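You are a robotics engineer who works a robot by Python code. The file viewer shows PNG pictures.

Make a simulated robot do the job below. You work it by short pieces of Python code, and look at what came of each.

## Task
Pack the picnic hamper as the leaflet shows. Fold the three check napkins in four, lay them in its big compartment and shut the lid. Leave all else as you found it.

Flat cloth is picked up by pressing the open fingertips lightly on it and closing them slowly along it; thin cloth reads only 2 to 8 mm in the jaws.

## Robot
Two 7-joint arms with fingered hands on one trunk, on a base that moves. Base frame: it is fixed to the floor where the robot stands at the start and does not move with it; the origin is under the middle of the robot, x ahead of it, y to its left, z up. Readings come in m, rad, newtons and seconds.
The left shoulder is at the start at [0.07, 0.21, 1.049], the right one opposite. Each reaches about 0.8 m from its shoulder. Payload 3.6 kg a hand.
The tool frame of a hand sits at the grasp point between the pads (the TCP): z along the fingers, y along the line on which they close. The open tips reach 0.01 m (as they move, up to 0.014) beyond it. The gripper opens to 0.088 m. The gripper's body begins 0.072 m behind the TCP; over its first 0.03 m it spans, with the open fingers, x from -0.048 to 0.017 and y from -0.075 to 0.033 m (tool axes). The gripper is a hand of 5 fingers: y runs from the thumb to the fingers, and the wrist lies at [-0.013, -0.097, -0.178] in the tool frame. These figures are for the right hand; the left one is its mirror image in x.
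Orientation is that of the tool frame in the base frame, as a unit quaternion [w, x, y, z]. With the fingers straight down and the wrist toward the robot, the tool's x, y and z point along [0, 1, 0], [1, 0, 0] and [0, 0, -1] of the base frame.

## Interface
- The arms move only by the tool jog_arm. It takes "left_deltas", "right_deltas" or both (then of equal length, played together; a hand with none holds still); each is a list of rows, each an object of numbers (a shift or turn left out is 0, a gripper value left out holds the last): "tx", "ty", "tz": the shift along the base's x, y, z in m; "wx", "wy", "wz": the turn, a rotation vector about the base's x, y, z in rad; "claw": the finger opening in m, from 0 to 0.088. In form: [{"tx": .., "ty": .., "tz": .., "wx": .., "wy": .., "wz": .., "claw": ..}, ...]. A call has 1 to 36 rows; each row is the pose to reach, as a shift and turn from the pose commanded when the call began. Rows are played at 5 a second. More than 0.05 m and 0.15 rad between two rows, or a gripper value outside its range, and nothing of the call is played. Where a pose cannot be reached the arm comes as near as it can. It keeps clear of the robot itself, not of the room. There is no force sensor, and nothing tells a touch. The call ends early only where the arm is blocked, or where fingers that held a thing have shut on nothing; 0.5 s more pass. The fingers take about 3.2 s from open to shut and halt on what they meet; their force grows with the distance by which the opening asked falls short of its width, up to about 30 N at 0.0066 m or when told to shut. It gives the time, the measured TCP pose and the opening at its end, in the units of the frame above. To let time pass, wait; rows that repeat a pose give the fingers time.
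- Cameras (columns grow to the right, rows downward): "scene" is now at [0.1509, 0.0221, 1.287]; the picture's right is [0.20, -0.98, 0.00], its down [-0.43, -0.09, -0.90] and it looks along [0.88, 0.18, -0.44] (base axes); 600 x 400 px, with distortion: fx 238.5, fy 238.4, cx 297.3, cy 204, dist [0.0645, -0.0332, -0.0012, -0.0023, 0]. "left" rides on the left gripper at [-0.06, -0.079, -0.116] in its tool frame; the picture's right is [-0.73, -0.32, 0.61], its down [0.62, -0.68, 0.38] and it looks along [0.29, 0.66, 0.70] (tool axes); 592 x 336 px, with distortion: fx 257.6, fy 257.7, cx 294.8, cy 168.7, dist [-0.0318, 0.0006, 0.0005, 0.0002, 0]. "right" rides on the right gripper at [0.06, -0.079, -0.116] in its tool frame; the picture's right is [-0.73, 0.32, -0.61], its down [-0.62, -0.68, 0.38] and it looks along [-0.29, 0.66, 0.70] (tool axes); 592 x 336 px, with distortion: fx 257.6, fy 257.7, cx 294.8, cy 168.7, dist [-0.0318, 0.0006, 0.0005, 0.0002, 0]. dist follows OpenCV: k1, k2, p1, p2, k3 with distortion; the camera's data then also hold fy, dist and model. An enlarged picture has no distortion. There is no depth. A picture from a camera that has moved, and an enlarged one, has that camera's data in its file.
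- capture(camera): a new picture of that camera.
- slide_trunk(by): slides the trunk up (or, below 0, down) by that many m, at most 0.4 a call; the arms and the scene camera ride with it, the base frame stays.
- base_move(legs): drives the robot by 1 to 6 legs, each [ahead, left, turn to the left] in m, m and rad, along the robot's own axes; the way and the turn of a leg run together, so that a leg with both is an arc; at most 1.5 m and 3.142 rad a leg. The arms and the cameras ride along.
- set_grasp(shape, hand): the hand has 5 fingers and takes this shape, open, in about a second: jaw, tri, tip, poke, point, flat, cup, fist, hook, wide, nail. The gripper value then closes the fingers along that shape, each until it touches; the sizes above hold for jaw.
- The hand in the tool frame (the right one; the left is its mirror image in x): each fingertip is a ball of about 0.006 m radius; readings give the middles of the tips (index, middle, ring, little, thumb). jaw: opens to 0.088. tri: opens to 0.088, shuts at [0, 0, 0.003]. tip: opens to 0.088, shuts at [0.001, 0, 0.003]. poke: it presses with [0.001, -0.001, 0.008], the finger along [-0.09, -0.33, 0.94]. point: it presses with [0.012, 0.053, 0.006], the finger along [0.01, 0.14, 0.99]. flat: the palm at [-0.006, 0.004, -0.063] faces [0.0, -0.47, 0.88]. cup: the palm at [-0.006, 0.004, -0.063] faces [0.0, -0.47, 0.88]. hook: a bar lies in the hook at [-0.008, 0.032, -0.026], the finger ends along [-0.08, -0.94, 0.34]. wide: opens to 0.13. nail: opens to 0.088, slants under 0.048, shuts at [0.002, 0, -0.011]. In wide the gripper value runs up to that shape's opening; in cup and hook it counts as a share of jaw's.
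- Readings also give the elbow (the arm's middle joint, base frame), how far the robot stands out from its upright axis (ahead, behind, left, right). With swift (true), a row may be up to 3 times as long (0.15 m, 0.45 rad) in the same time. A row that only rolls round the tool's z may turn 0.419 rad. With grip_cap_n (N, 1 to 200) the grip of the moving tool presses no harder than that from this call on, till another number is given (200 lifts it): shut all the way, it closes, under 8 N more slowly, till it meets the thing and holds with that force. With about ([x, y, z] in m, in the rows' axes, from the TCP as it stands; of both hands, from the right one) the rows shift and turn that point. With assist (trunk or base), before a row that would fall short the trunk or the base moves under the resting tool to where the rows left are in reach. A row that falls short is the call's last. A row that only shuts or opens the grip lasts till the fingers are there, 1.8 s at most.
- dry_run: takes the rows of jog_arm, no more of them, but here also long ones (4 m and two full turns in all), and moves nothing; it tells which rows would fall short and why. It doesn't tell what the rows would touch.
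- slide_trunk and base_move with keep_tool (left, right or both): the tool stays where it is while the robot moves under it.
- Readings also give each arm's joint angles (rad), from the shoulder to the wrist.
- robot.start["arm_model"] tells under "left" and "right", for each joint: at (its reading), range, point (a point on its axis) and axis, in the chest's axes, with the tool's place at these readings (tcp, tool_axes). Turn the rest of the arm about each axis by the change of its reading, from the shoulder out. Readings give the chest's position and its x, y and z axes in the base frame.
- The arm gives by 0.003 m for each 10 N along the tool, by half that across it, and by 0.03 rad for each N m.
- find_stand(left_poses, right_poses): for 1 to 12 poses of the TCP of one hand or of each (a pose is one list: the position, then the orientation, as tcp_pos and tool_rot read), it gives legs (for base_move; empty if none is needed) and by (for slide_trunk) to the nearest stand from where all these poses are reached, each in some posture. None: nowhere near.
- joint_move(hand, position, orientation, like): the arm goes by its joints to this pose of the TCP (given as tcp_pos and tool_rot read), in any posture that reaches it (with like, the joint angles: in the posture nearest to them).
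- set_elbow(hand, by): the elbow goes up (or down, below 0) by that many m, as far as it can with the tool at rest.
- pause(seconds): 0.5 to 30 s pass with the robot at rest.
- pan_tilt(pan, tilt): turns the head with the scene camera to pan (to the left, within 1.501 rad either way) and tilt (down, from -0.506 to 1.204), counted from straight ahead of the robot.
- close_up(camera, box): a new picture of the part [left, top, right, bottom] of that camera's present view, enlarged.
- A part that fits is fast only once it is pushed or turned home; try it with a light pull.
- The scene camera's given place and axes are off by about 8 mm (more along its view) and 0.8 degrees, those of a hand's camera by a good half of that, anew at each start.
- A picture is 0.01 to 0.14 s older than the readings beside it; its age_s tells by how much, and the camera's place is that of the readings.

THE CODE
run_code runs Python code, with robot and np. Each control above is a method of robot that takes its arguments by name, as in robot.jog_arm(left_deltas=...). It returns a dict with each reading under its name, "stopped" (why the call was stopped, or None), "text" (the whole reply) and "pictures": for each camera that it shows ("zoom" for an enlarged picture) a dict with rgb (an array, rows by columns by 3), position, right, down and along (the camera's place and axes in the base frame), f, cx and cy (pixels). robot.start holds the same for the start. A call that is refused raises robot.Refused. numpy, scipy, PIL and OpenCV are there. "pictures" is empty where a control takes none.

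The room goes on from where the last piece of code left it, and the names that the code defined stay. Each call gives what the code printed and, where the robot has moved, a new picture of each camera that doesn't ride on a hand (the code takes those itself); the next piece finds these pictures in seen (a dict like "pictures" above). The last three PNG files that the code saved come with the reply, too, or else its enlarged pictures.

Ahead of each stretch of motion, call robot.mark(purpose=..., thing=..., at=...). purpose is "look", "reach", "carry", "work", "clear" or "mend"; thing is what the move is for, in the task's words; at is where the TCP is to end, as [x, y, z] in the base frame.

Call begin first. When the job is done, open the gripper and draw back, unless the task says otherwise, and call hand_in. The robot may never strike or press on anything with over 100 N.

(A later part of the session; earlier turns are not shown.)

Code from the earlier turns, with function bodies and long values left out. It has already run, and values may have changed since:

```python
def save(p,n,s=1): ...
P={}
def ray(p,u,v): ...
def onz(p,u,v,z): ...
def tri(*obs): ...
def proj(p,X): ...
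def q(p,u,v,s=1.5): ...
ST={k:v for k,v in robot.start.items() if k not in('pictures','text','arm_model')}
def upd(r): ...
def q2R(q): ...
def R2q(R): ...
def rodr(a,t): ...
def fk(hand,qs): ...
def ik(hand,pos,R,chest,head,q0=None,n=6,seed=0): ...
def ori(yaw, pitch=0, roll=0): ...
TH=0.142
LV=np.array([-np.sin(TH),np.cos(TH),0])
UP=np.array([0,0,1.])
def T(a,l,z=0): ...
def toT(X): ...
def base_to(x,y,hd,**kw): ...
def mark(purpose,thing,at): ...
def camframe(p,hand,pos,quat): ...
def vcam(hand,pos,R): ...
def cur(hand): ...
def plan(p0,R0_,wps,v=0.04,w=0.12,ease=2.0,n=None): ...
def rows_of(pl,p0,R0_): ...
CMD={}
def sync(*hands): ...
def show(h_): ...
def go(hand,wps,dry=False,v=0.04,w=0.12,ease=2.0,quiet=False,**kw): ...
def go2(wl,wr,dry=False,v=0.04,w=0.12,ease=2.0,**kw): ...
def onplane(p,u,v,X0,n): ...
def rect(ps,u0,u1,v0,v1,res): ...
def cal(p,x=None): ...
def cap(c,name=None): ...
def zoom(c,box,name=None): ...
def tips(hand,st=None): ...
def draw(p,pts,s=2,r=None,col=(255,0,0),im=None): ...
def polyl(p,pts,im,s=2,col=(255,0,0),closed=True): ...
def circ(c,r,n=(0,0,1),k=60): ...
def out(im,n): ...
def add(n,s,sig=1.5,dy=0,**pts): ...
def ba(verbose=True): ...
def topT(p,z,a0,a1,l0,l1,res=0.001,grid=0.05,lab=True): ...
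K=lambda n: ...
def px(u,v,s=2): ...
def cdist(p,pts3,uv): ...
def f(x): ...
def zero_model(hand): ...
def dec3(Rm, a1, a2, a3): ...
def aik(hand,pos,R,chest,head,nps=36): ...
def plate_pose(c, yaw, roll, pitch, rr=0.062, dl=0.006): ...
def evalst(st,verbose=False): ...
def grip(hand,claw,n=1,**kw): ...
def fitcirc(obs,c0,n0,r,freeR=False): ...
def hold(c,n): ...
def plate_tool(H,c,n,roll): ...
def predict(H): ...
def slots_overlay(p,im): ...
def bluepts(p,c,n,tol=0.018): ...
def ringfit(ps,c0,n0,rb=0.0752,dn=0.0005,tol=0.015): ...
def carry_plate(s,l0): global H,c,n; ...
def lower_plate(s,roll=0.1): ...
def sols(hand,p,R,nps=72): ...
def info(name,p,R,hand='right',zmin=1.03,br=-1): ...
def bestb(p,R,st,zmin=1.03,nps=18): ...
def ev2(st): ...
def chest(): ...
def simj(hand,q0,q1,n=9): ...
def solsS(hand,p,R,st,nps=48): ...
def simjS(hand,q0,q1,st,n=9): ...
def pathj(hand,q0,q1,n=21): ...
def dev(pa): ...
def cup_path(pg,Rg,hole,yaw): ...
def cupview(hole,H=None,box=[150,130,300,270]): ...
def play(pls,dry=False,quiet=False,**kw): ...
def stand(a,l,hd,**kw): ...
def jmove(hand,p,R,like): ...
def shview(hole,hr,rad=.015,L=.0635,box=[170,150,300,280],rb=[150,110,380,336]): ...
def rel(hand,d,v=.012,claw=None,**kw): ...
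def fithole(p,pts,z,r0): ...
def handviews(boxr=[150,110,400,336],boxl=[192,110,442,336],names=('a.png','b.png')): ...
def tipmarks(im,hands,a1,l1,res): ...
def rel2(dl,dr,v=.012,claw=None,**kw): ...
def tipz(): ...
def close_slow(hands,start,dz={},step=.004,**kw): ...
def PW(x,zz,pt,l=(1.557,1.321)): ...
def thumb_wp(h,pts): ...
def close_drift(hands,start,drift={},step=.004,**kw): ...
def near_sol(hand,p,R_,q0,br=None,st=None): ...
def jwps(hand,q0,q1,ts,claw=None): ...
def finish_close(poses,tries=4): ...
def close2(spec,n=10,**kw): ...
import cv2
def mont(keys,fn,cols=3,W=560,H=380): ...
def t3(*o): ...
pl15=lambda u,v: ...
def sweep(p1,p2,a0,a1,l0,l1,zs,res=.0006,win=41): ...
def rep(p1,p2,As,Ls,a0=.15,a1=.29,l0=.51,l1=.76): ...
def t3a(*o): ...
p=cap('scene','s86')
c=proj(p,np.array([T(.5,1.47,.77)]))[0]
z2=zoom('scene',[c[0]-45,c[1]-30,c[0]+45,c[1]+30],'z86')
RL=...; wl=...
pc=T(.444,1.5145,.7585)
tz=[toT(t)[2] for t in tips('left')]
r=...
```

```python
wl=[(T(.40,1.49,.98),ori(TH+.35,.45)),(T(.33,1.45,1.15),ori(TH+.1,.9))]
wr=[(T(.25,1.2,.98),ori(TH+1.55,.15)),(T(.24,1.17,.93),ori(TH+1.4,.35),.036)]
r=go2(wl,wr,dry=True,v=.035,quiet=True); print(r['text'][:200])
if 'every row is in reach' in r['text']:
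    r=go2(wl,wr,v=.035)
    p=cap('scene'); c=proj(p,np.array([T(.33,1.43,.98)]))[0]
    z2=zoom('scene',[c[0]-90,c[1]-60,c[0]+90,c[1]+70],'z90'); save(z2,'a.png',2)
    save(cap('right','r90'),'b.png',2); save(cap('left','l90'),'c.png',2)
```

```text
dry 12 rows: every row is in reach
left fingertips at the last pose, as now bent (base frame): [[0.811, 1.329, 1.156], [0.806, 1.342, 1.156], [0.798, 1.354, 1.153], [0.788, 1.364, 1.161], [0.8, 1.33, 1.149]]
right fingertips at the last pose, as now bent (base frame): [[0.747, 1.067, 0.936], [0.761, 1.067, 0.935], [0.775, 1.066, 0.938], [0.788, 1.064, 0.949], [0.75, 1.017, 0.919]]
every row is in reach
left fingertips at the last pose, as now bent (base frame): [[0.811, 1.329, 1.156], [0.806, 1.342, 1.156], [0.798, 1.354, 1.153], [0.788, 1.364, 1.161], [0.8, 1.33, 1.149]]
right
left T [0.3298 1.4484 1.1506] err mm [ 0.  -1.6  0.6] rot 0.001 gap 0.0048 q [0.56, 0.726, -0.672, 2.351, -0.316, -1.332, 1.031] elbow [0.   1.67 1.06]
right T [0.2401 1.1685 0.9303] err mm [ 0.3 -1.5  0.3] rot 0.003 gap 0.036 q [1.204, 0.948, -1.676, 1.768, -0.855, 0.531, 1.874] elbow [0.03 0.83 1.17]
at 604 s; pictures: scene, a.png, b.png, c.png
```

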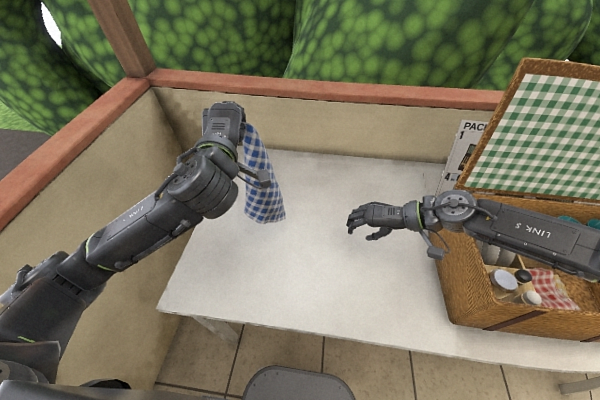

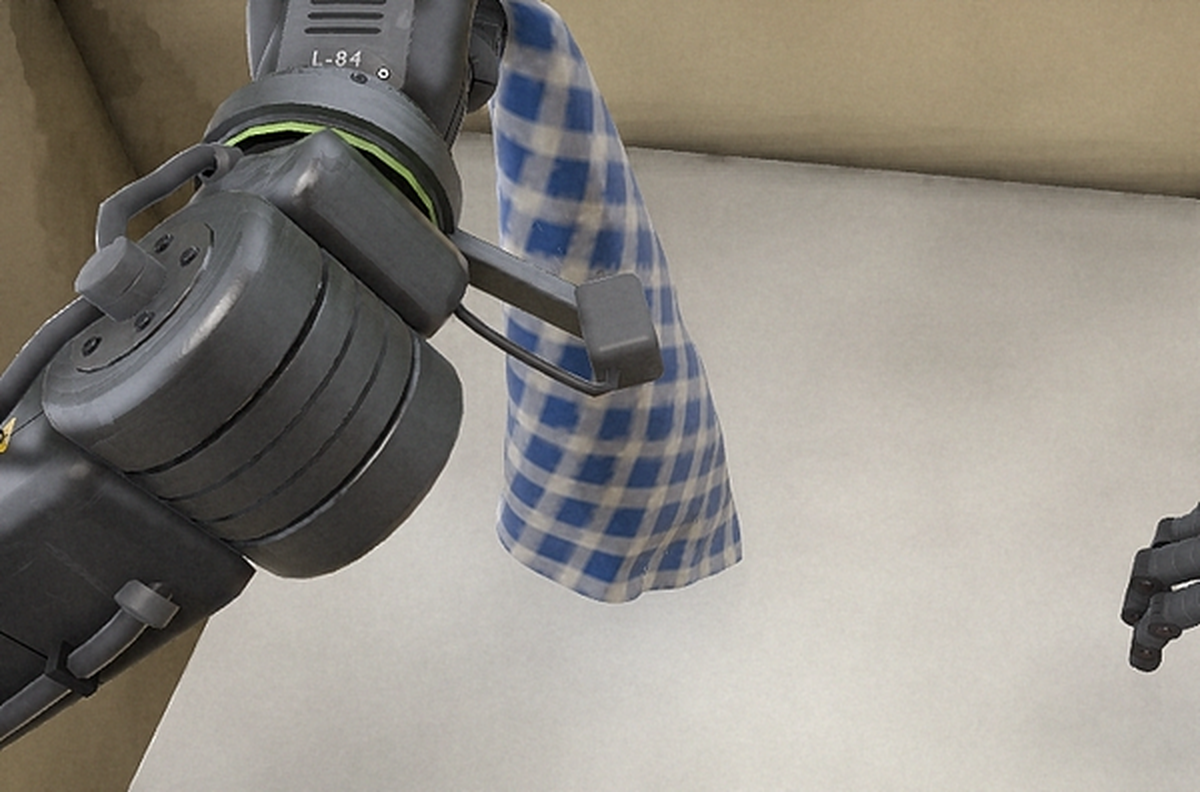

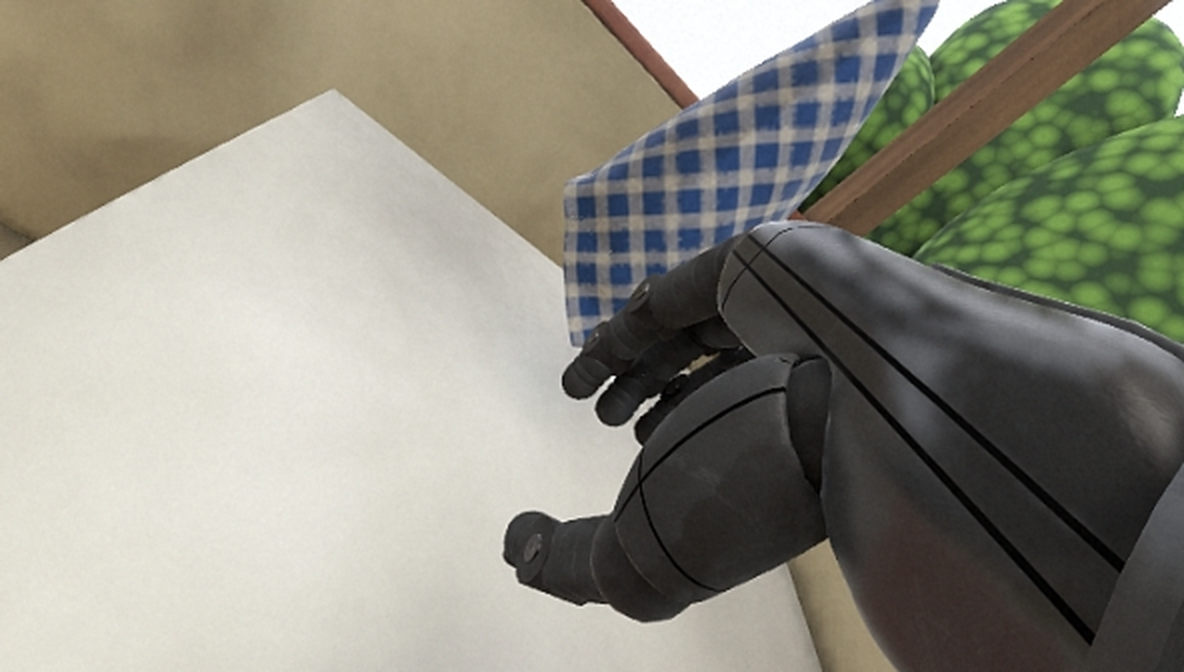

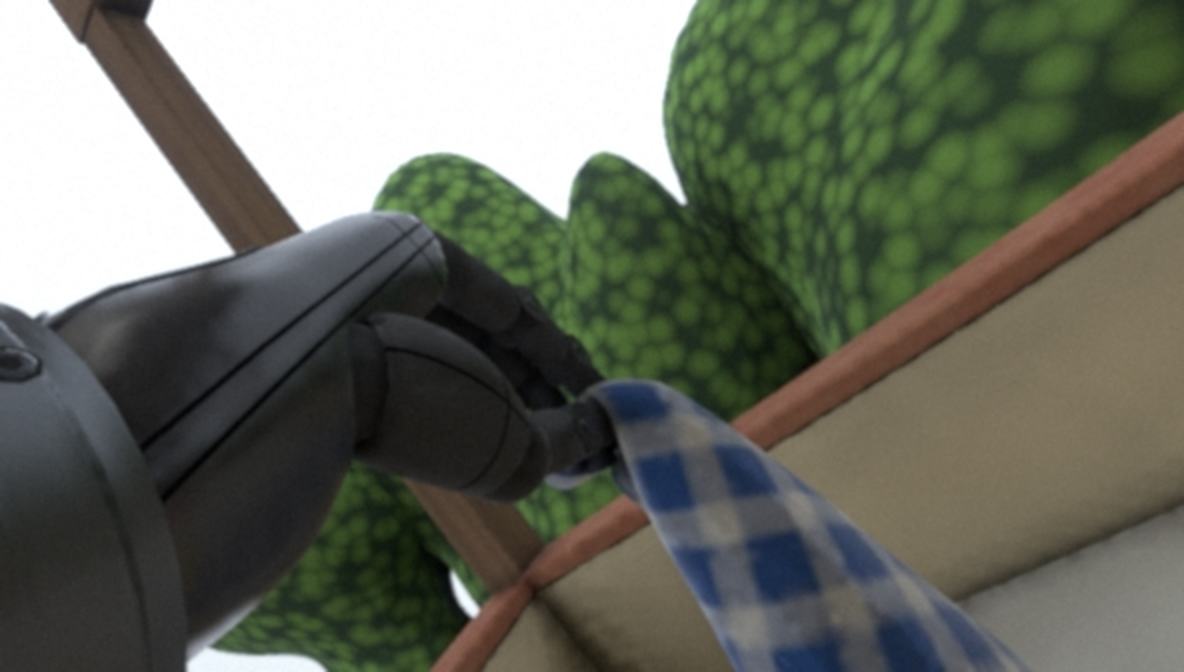

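```python
z=zoom('right',[250,0,480,200],'zr90'); out(cv2.resize(z['rgb'],None,fx=1.6,fy=1.6,interpolation=cv2.INTER_CUBIC),'a.png')
z=zoom('scene',[230,165,305,232],'z90b'); out(cv2.resize(z['rgb'],None,fx=1.8,fy=1.8,interpolation=cv2.INTER_CUBIC),'b.png')
Z,Rr=P['z90'],P['r90']
for a_,b_ in [((498,535),(567,183)),((560,580),(567,183)),((620,602),(567,183)),((620,602),(564,260)),((742,558),(572,345)),((742,558),(564,260))]:
    print(a_,b_,t3a((Z,*px(*a_)),(Rr,*px(*b_))))
print(toT(Rr['position']),toT(Z['position']))
```

```text
(498, 535) (567, 183) (array([0.274, 1.482, 0.902]), [0.013, 0.013])
(560, 580) (567, 183) (array([0.259, 1.448, 0.908]), [0.0052, 0.0052])
(620, 602) (567, 183) (array([0.25 , 1.417, 0.915]), [0.0026, 0.0026])
(620, 602) (564, 260) (array([0.289, 1.431, 0.86 ]), [0.0014, 0.0014])
(742, 558) (572, 345) (array([0.332, 1.382, 0.833]), [0.0062, 0.0062])
(742, 558) (564, 260) (array([0.281, 1.372, 0.893]), [0.0136, 0.0136])
[0.1626 1.067  1.0112] [-0.0866  1.2856  1.4429]
at 605 s; pictures: a.png, b.png
```

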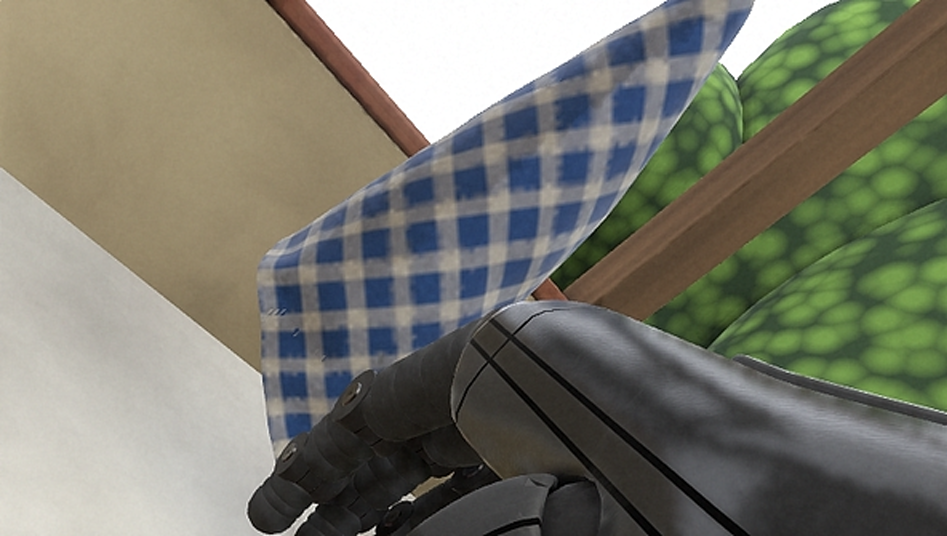

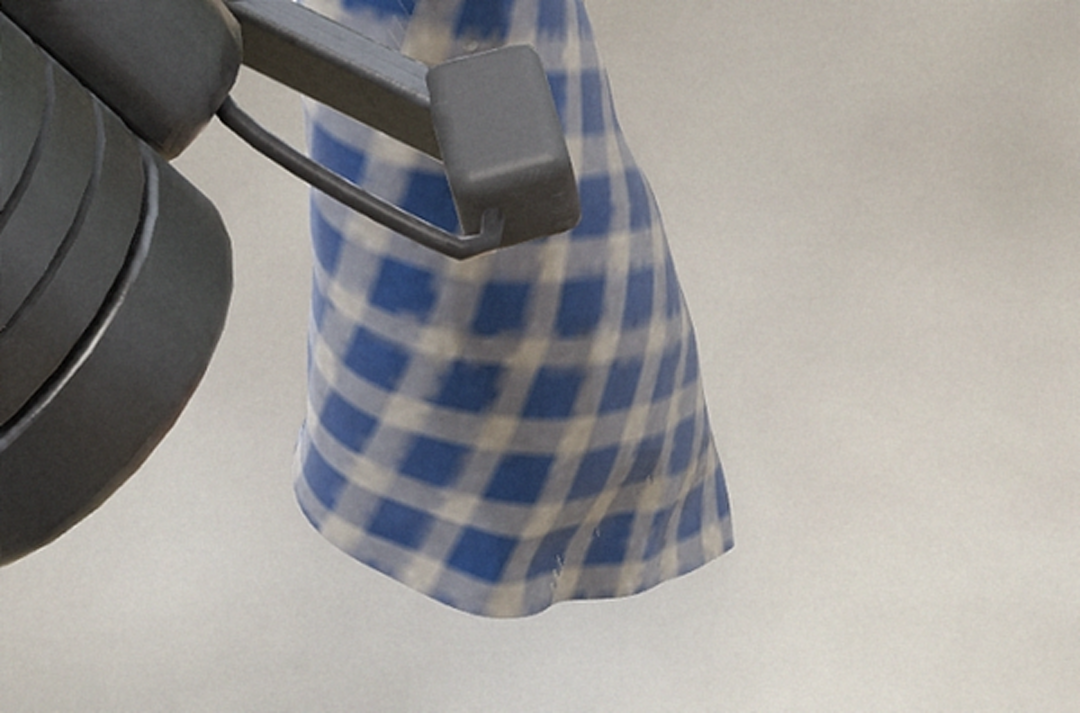

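```python
wl=[(T(.305,1.39,1.15),ori(TH-.25,.9)),(T(.29,1.345,1.135),ori(TH-.45,.9)),(T(.287,1.375,1.113),ori(TH-.45,.88)),(T(.285,1.45,1.085),ori(TH-.4,.8)),(T(.285,1.52,1.03),ori(TH-.3,.7)),(T(.285,1.56,.965),ori(TH-.2,.55))]
r=go('left',wl,dry=True,v=.03,quiet=True); print(r['text'][:200])
if 'every row is in reach' in r['text']:
    mark('work','blue check napkin (lay its lower end out)',wl[-1][0])
    r=go('left',wl,v=.03)
    p=cap('scene'); c=proj(p,np.array([T(.3,1.45,.82)]))[0]
    z2=zoom('scene',[c[0]-80,c[1]-55,c[0]+70,c[1]+45],'z91'); save(z2,'a.png',2)
    save(cap('right','r91'),'b.png',2); save(cap('left','l91'),'c.png',2)
```

```text
dry 17 rows: every row is in reach
left fingertips at the last pose, as now bent (base frame): [[0.751, 1.428, 0.967], [0.75, 1.442, 0.968], [0.746, 1.456, 0.967], [0.742, 1.469, 0.977], [0.739, 1.432, 0.964]]
every row is in reach
left fingertips at the last pose, as now bent (base frame): [[0.751, 1.428, 0.967], [0.75, 1.442, 0.968], [0.746, 1.456, 0.967], [0.742, 1.469, 0.977], [0.739, 1.432, 0.964]]
left T [0.2851 1.5588 0.9653] err mm [ 0.2 -1.1  0.3] rot 0.004 gap 0.0048 q [0.009, 1.267, -0.489, 2.14, -0.147, -0.527, 1.344] elbow [-0.11  1.77  1.14]
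at 610 s; pictures: scene, a.png, b.png, c.png
```

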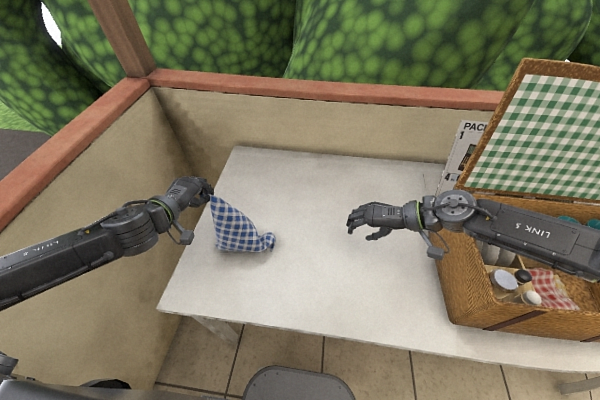

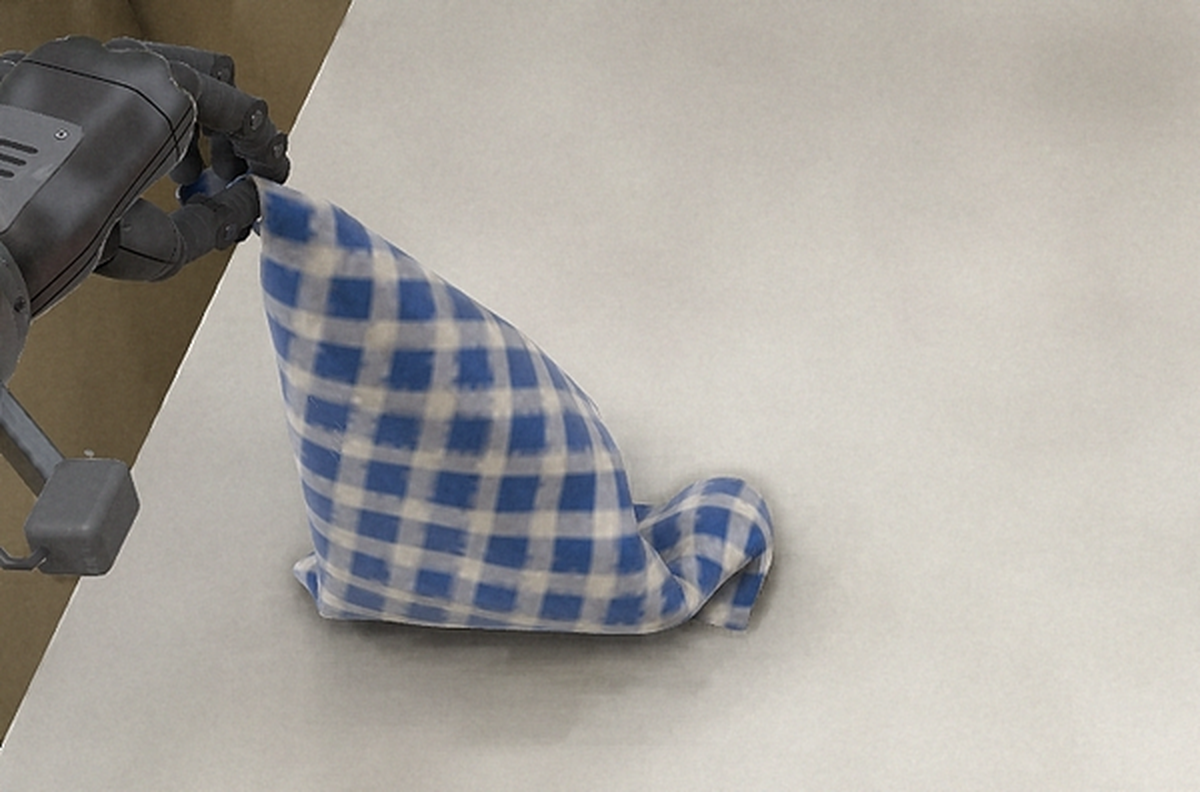

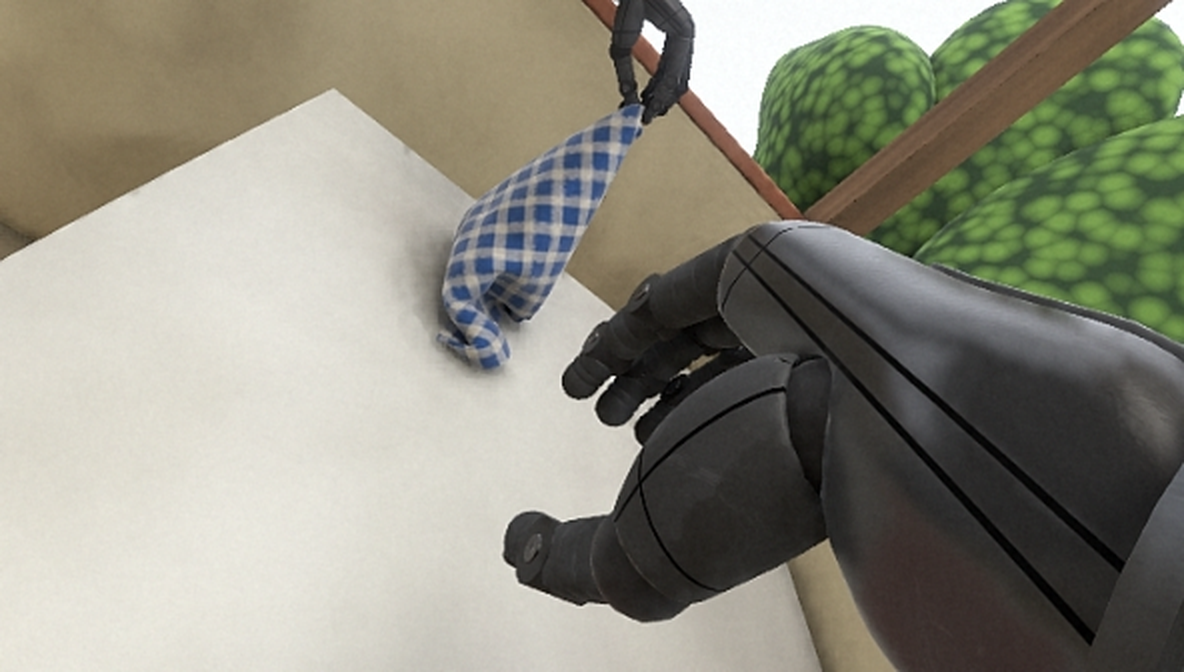

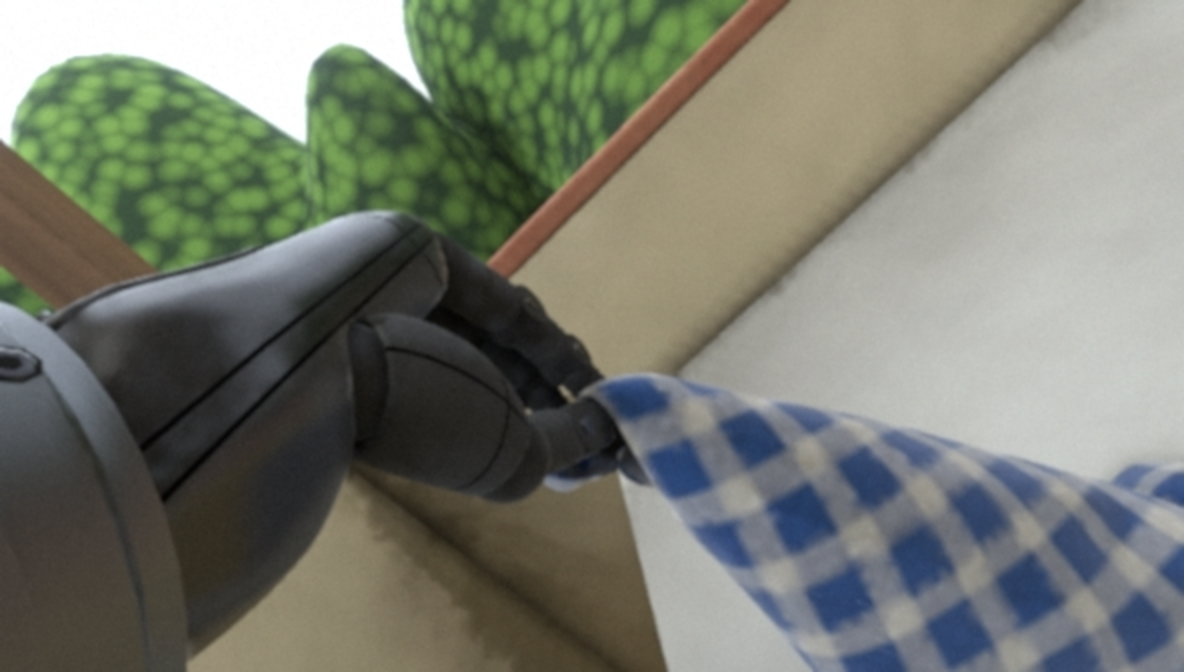

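```python
Z,Rr=P['z91'],P['r91']
print('tip',t3a((Z,*px(745,629)),(Rr,*px(438,341))))
print('lump top',t3a((Z,*px(735,510)),(Rr,*px(492,350))))
for uv_ in [(710,478),(773,540),(745,629),(650,520),(640,633),(323,617),(295,572)]:
    print(uv_,[np.round(toT(onz(Z,*px(*uv_),z_))[:2],3).tolist() for z_ in (.755,.775)])
z=zoom('right',[195,100,295,200],'zr91'); out(cv2.resize(z['rgb'],None,fx=1.8,fy=1.8,interpolation=cv2.INTER_CUBIC),'a.png')
for yw,pt in [(1.35,.02),(1.2,.1),(1.0,.1)]:
    RR=ori(TH+yw,pt)
    r=go('right',[(T(.27,1.33,.86),ori(TH+1.35,.2),.06),(T(.285,1.405,.81),RR,.06),(T(.285,1.405,.762),RR,.06)],dry=True,quiet=True); print(yw,r['text'][:200])
```

```text
tip (array([0.257, 1.412, 0.742]), [0.0015, 0.0015])
lump top (array([0.302, 1.424, 0.756]), [0.0027, 0.0027])
(710, 478) [[0.32, 1.438], [0.308, 1.434]]
(773, 540) [[0.294, 1.407], [0.283, 1.403]]
(745, 629) [[0.253, 1.41], [0.243, 1.407]]
(650, 520) [[0.297, 1.459], [0.286, 1.454]]
(640, 633) [[0.245, 1.452], [0.236, 1.447]]
(323, 617) [[0.236, 1.58], [0.227, 1.571]]
(295, 572) [[0.254, 1.598], [0.244, 1.589]]
dry 11 rows: every row is in reach
right fingertips at the last pose, as now bent (base frame): [[0.759, 1.305, 0.759], [0.773, 1.304, 0.759], [0.787, 1.303, 0.761], [0.8, 1.304, 0.772], [0.76, 1.256, 0.759]]
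1.35 every row is in reach
right fingertips at the last pose, as now bent (base frame): [[0.759, 1.305, 0.759], [0.773, 1.304, 0.759], [0.787, 1.303, 0.761], [0.8, 1.304, 0.772], [0.76, 1.256, 0.759]]
dry 11 rows: every row is in reach
right fingertips at the last pose, as now bent (base frame): [[0.763, 1.305, 0.761], [0.776, 1.302, 0.761], [0.79, 1.299, 0.763], [0.803, 1.297, 0.774], [0.757, 1.257, 0.757]]
1.2 every row is in reach
right fingertips at the last pose, as now bent (base frame): [[0.763, 1.305, 0.761], [0.776, 1.302, 0.761], [0.79, 1.299, 0.763], [0.803, 1.297, 0.774], [0.757, 1.257, 0.757]]
dry 11 rows: every row is in reach
right fingertips at the last pose, as now bent (base frame): [[0.768, 1.305, 0.761], [0.78, 1.299, 0.761], [0.793, 1.293, 0.763], [0.805, 1.288, 0.774], [0.752, 1.258, 0.757]]
1.0 every row is in reach
right fingertips at the last pose, as now bent (base frame): [[0.768, 1.305, 0.761], [0.78, 1.299, 0.761], [0.793, 1.293, 0.763], [0.805, 1.288, 0.774], [0.752, 1.258, 0.757]]
at 610 s; pictures: scene, a.png
```

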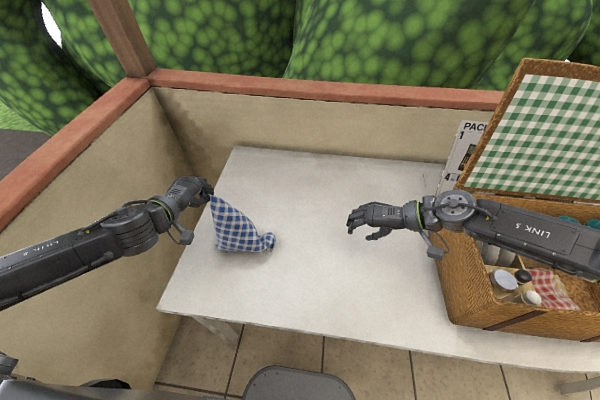

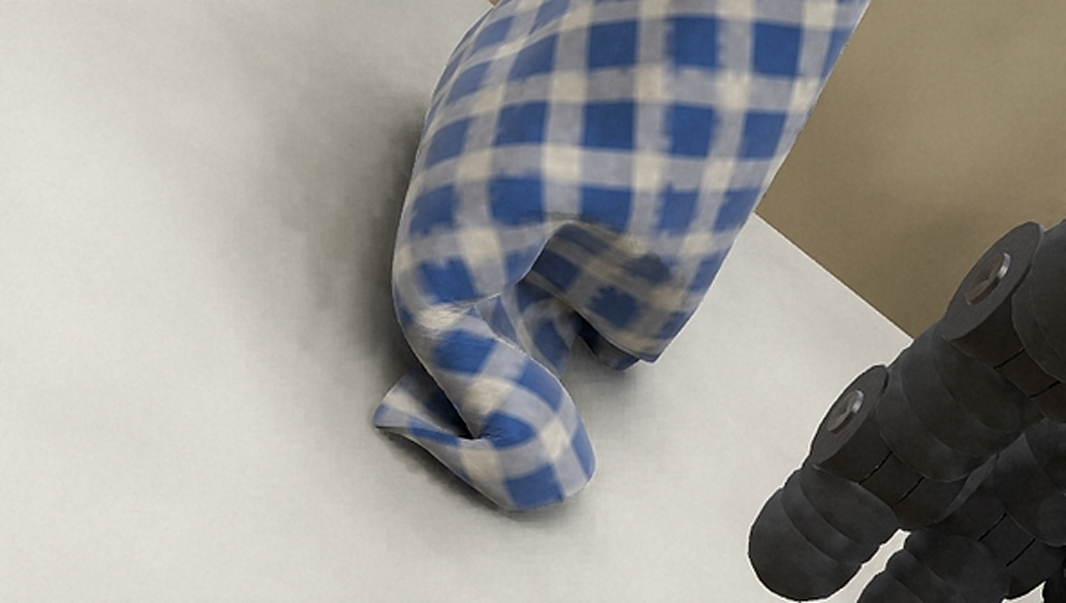

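```python
ok=False
for yw,pt,l_ in [(1.3,.03,1.417),(1.15,.06,1.417),(1.15,.06,1.41)]:
    RR=ori(TH+yw,pt); pc=T(.285,l_,.761)
    wp=[(T(.265,1.31,.86),ori(TH+1.35,.2),.052),(pc+.05*UP-.015*LV,RR,.052),(pc+.02*UP,RR,.052,.02),(pc,RR,.052,.01)]
    r=go('right',wp,dry=True,quiet=True,v=.035); print(yw,r['text'][:100])
    if 'every row is in reach' in r['text']: ok=True; break
if ok:
    mark('reach','blue check napkin (a second hold)',pc)
    r=go('right',wp,v=.035); print([np.round(toT(t),4).tolist() for t in tips('right')])
    z=zoom('right',[130,90,420,336],'zr92'); out(draw(z,tips('right')[[0,1,4]],r=.006),'a.png')
    if r['ok']:
        r=close2({'right':(.052,-.5)},n=10,grip_cap_n=15)
        z=zoom('right',[130,90,420,336],'zr93'); out(draw(z,tips('right')[[0,1,4]],r=.006),'b.png')
```

```text
dry 14 rows: every row is in reach
right fingertips at the last pose, as now bent (base frame): [[0.759, 1.317, 0.759], [0.773, 1.315, 0.759], [0.786, 1.314, 0.761], [0.8, 1.313, 0.772], [0.757, 1.268, 0.758]]
1.3 every row is in reach
right fingertips at the last pose, as now bent (base frame): [[0.759, 1.317, 0
right T [0.285  1.418  0.7612] err mm [-0.2  1.   0.2] rot 0.002 gap 0.0513 q [1.045, -0.138, -1.874, 0.7, -1.255, 0.449, 2.391] elbow [0.1  1.13 1.09]
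[[0.2883, 1.4505, 0.7586], [0.3027, 1.4461, 0.7596], [0.3154, 1.4424, 0.7618], [0.3273, 1.4394, 0.7707], [0.2759, 1.3868, 0.7574]]
right T [0.2817 1.4059 0.761 ] err mm [-0.1  0.7  0.4] rot 0.005 gap 0.0075 q [0.96, -0.061, -1.648, 0.789, -1.571, 0.527, 2.48] elbow [0.09 1.11 1.07]
right 0.0075 [[0.28, 1.4179, 0.7588], [0.2925, 1.4118, 0.7592], [0.3056, 1.4044, 0.7605], [0.3187, 1.4029, 0.7713], [0.2794, 1.4059, 0.7623]]
at 616 s; pictures: scene, a.png, b.png
```

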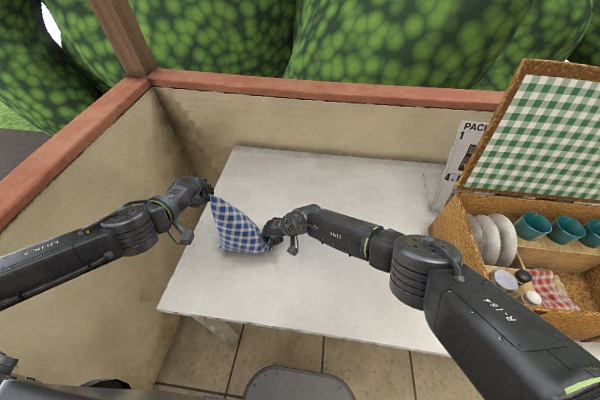

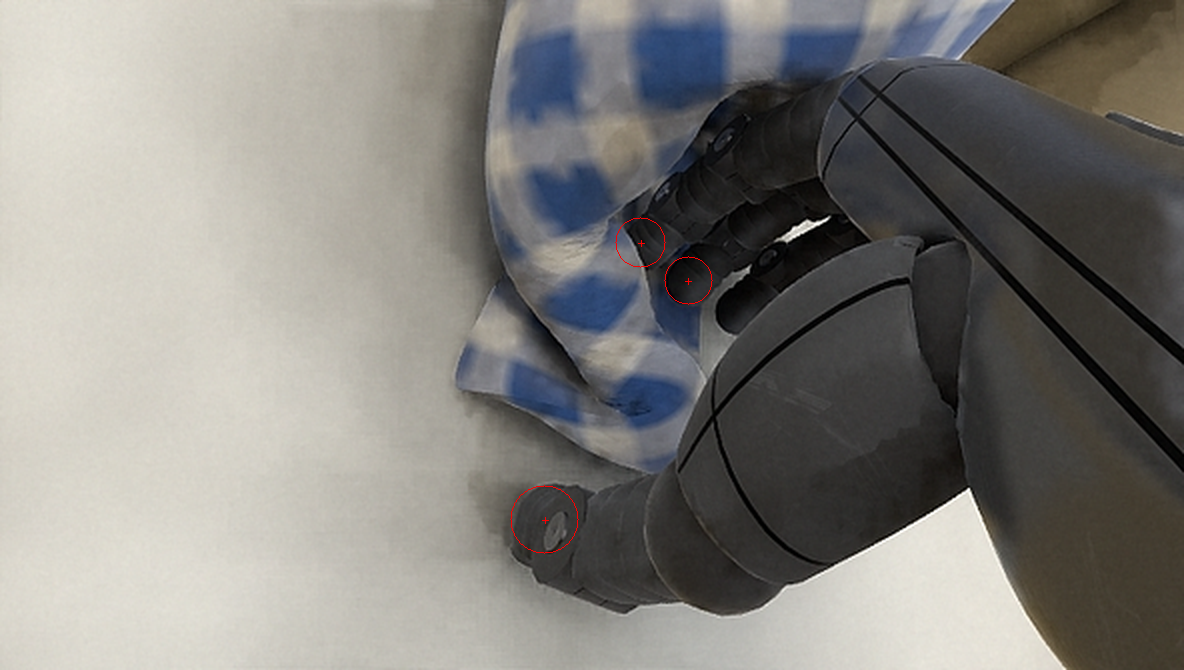

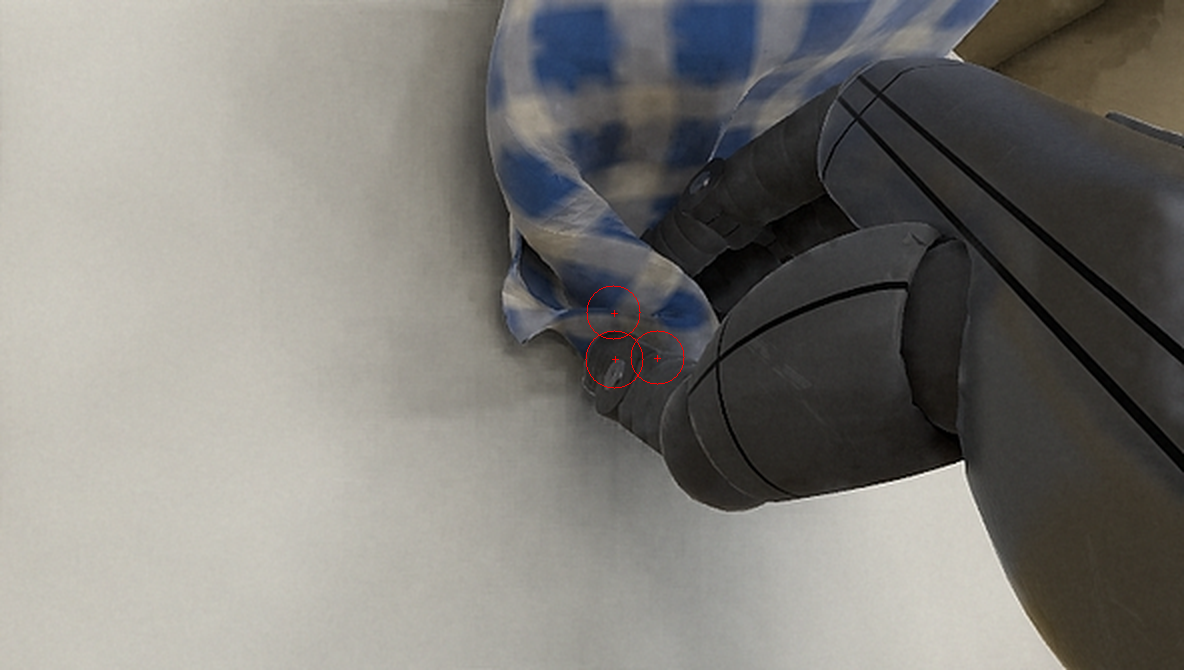

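```python
wl=[(T(.275,1.55,.975),ori(TH-.2,.6)),(T(.25,1.49,1.0),ori(TH-.12,.72)),(T(.225,1.42,1.005),ori(TH-.05,.8))]
wr=[(T(.275,1.365,.82),ori(TH+1.3,.1),None,.025),(T(.25,1.245,.94),ori(TH+1.3,.25,-.1)),(T(.225,1.155,1.005),ori(TH+1.25,.4,-.2))]
pl_=plan(*CMD['left'],wl,.03,.12,2.0,n=16);pr_=plan(*CMD['right'],wr,.03,.12,2.0,n=16)
print(np.round([np.linalg.norm(a[0]-b[0]) for a,b in zip(pl_,pr_)],3))
r=play({'left':pl_,'right':pr_},dry=True,quiet=True); print(r['text'][:150])
if 'every row is in reach' in r['text'] and max(np.linalg.norm(a[0]-b[0]) for a,b in zip(pl_,pr_))<.272:
    mark('work','blue check napkin (spread it)',wr[-1][0])
    r=play({'left':pl_,'right':pr_})
    p=cap('scene'); c=proj(p,np.array([T(.22,1.29,.91)]))[0]
    z2=zoom('scene',[c[0]-100,c[1]-70,c[0]+100,c[1]+63],'z94'); save(z2,'a.png',2)
    save(cap('right','r94'),'b.png',2); save(cap('left','l94'),'c.png',2)
```

```text
[0.255 0.251 0.245 0.24  0.235 0.231 0.227 0.225 0.224 0.224 0.227 0.231 0.239 0.252 0.262 0.265]
dry 16 rows: every row is in reach
left fingertips at the last pose, as now bent (base frame): [[0.711, 1.282, 1.01], [0.708, 1.296, 1.01], [0.702, 1.31, 1.008], [0.694, 1.321, 1.016], [0.7, 1.284, 1.004]]
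right fingertips at the last pose, as now bent (base frame): [[0.736, 1.037, 1.006], [0.749, 1.031, 1.008], [0.761, 1.024, 1.011], [0.771, 1.019, 1.023], [0.736, 1.024, 1.005]]
every row is in reach
left fingertips at the last pose, as now bent (base frame): [[0.711, 1.282, 1.01], [0.708, 1.296, 1.01], [0.702, 1.31, 1.008], [
left T [0.2251 1.4187 1.0054] err mm [ 0.3 -1.3  0.4] rot 0.004 gap 0.0048 q [-0.051, 0.744, -0.679, 2.438, -0.723, -1.044, 1.182] elbow [-0.13  1.68  1.01]
right T [0.225  1.1547 1.0052] err mm [ 0.  -0.3  0.2] rot 0.003 gap 0.0051 q [1.223, 1.178, -1.587, 2.161, -1.653, 0.312, 2.684] elbow [-0.03  0.79  1.2 ]
at 620 s; pictures: scene, a.png, b.png, c.png
```

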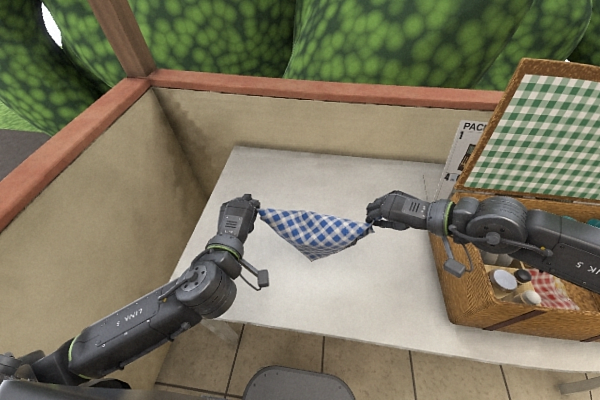

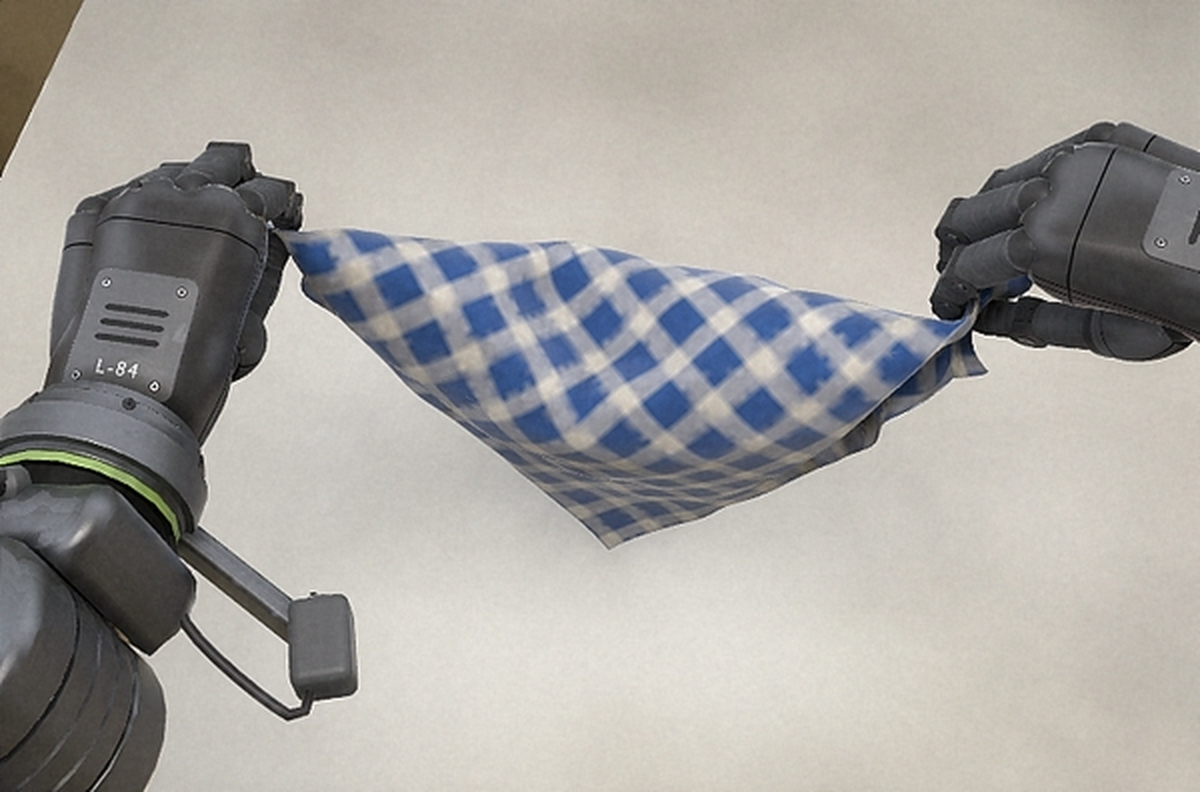

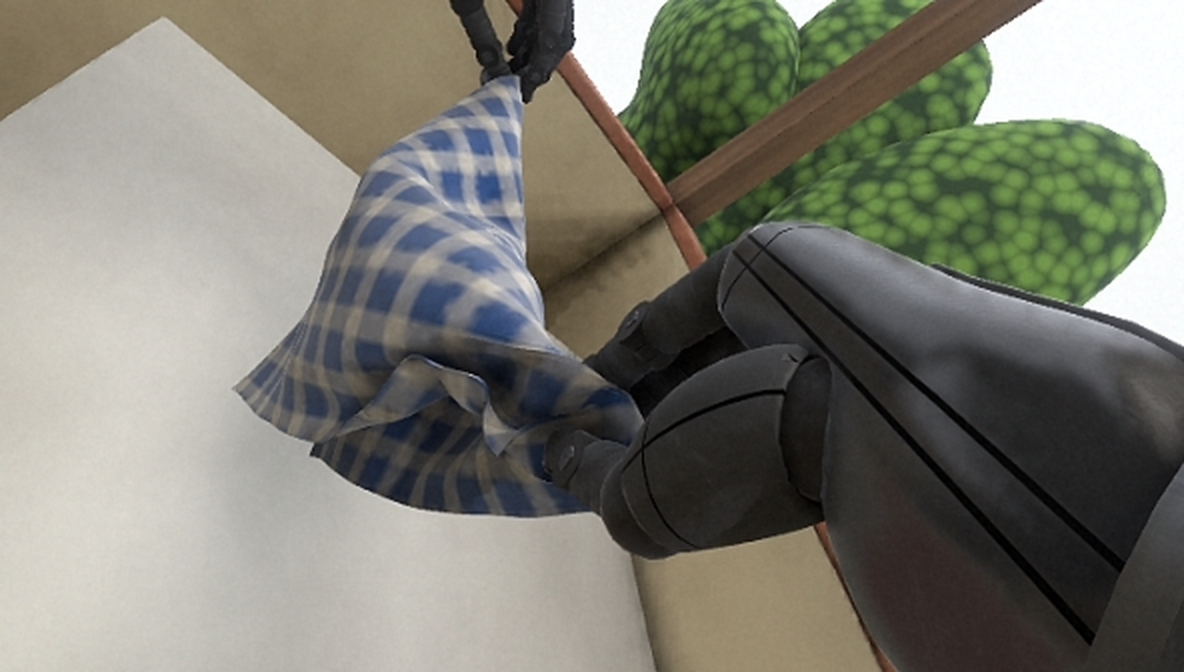

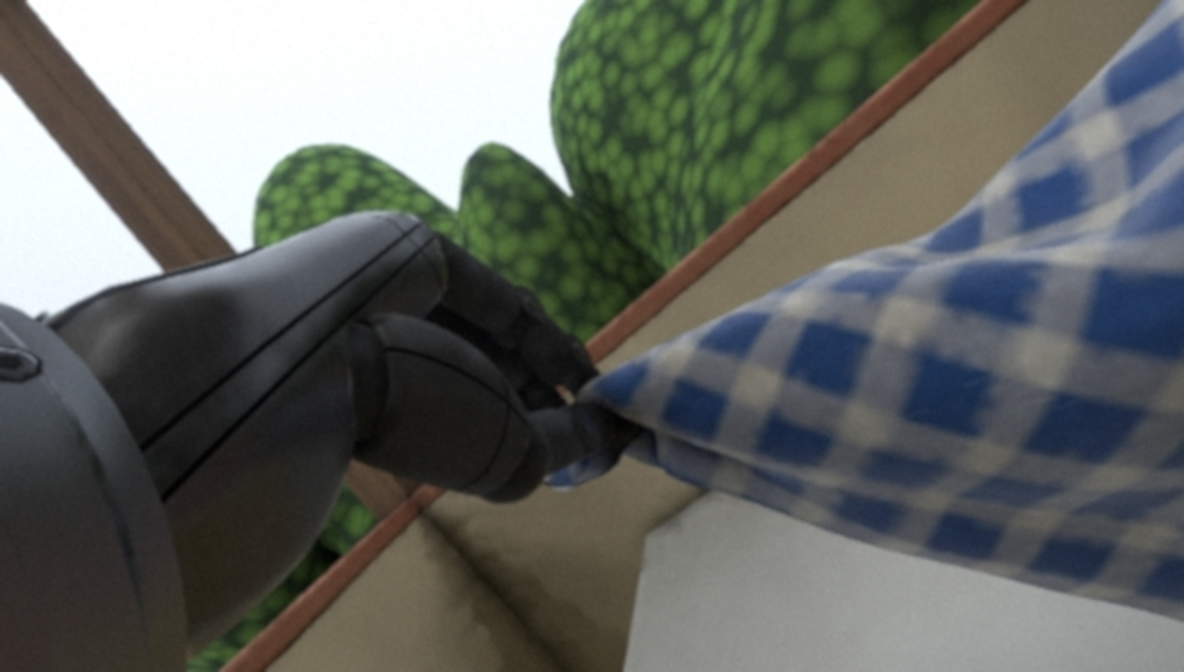

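```python
B2,e=t3a((P['z94'],*px(612,548)),(P['r94'],*px(233,389))); print('B2',B2,e)
dz=B2[2]-0.753   # drop until the corner touches
z0=1.005-dz; print(z0)
def pair(ca,cl,ang,z,d=.265):
    u=np.array([np.sin(ang),-np.cos(ang)])*d/2
    return T(ca-u[0],cl-u[1],z),T(ca+u[0],cl+u[1],z)
path=[(.228,1.268,.15,z0+.004,.8,.4),(.27,1.275,.3,z0-.018,.7,.35),(.315,1.295,.4,z0-.055,.55,.3),(.345,1.31,.45,z0-.10,.4,.28),(.352,1.315,.47,z0-.135,.3,.25)]
wl=[(pair(*x[:4])[0],ori(TH-.05+x[2]*.6,x[4])) for x in path]; wr=[(pair(*x[:4])[1],ori(TH+1.3,x[5],-.25)) for x in path]
print([np.round(toT(w[0]),3).tolist() for w in wl],[np.round(toT(w[0]),3).tolist() for w in wr])
r=go2(wl,wr,dry=True,v=.025,quiet=True); print(r['text'][:200])
if 'every row is in reach' in r['text'] and max(e)<.008 and .02<dz<.08:
    mark('work','blue check napkin (lay its second corner free)',wr[-1][0])
    r=go2(wl,wr,v=.025)
    p=cap('scene'); c=proj(p,np.array([T(.3,1.29,.78)]))[0]
    z2=zoom('scene',[c[0]-75,c[1]-48,c[0]+75,c[1]+52],'z95'); save(z2,'a.png',2)
    save(cap('right','r95'),'b.png',2)
    out(topT(z2,0.755,0.12,0.46,1.10,1.48,res=0.0004,grid=0.025),'c.png')
```

```text
B2 [0.207 1.281 0.804] [0.0038, 0.0038]
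0.9539999999999998
[[0.208, 1.399, 0.958], [0.231, 1.402, 0.936], [0.263, 1.417, 0.899], [0.287, 1.429, 0.854], [0.292, 1.433, 0.819]] [[0.248, 1.137, 0.958], [0.309, 1.148, 0.936], [0.367, 1.173, 0.899], [0.403, 1.191, 0.854], [0.412, 1.197, 0.819]]
dry 14 rows: every row is in reach
left fingertips at the last pose, as now bent (base frame): [[0.777, 1.308, 0.819], [0.771, 1.322, 0.819], [0.761, 1.332, 0.82], [0.754, 1.342, 0.83], [0.764, 1.306, 0.819]]
right fingertips at the last pose, as now bent (base frame): [[0.916, 1.105, 0.817], [0.927, 1.097, 0.821], [0.94, 1.091, 0.825], [0.95, 1.089, 0.838], [0.916, 1.092, 0.818]]
every row is in reach
left fingertips at the last pose, as now bent (base frame): [[0.777, 1.308, 0.819], [0.771, 1.322, 0.819], [0.761, 1.332, 0.82], [0.754, 1.342, 0.83], [0.764, 1.306, 0.819]]
righ
left T [0.2921 1.432  0.8198] err mm [ 0.3 -1.1  0.8] rot 0.004 gap 0.0048 q [0.127, 0.414, -0.644, 1.81, -0.408, -1.121, 1.098] elbow [-0.09  1.59  0.96]
right T [0.4114 1.1965 0.8181] err mm [-0.6 -0.4 -0.9] rot 0.007 gap 0.0051 q [0.956, 0.354, -1.314, 0.815, -1.056, 0.588, 1.574] elbow [0.09 0.98 1.08]
at 624 s; pictures: scene, a.png, b.png, c.png
```

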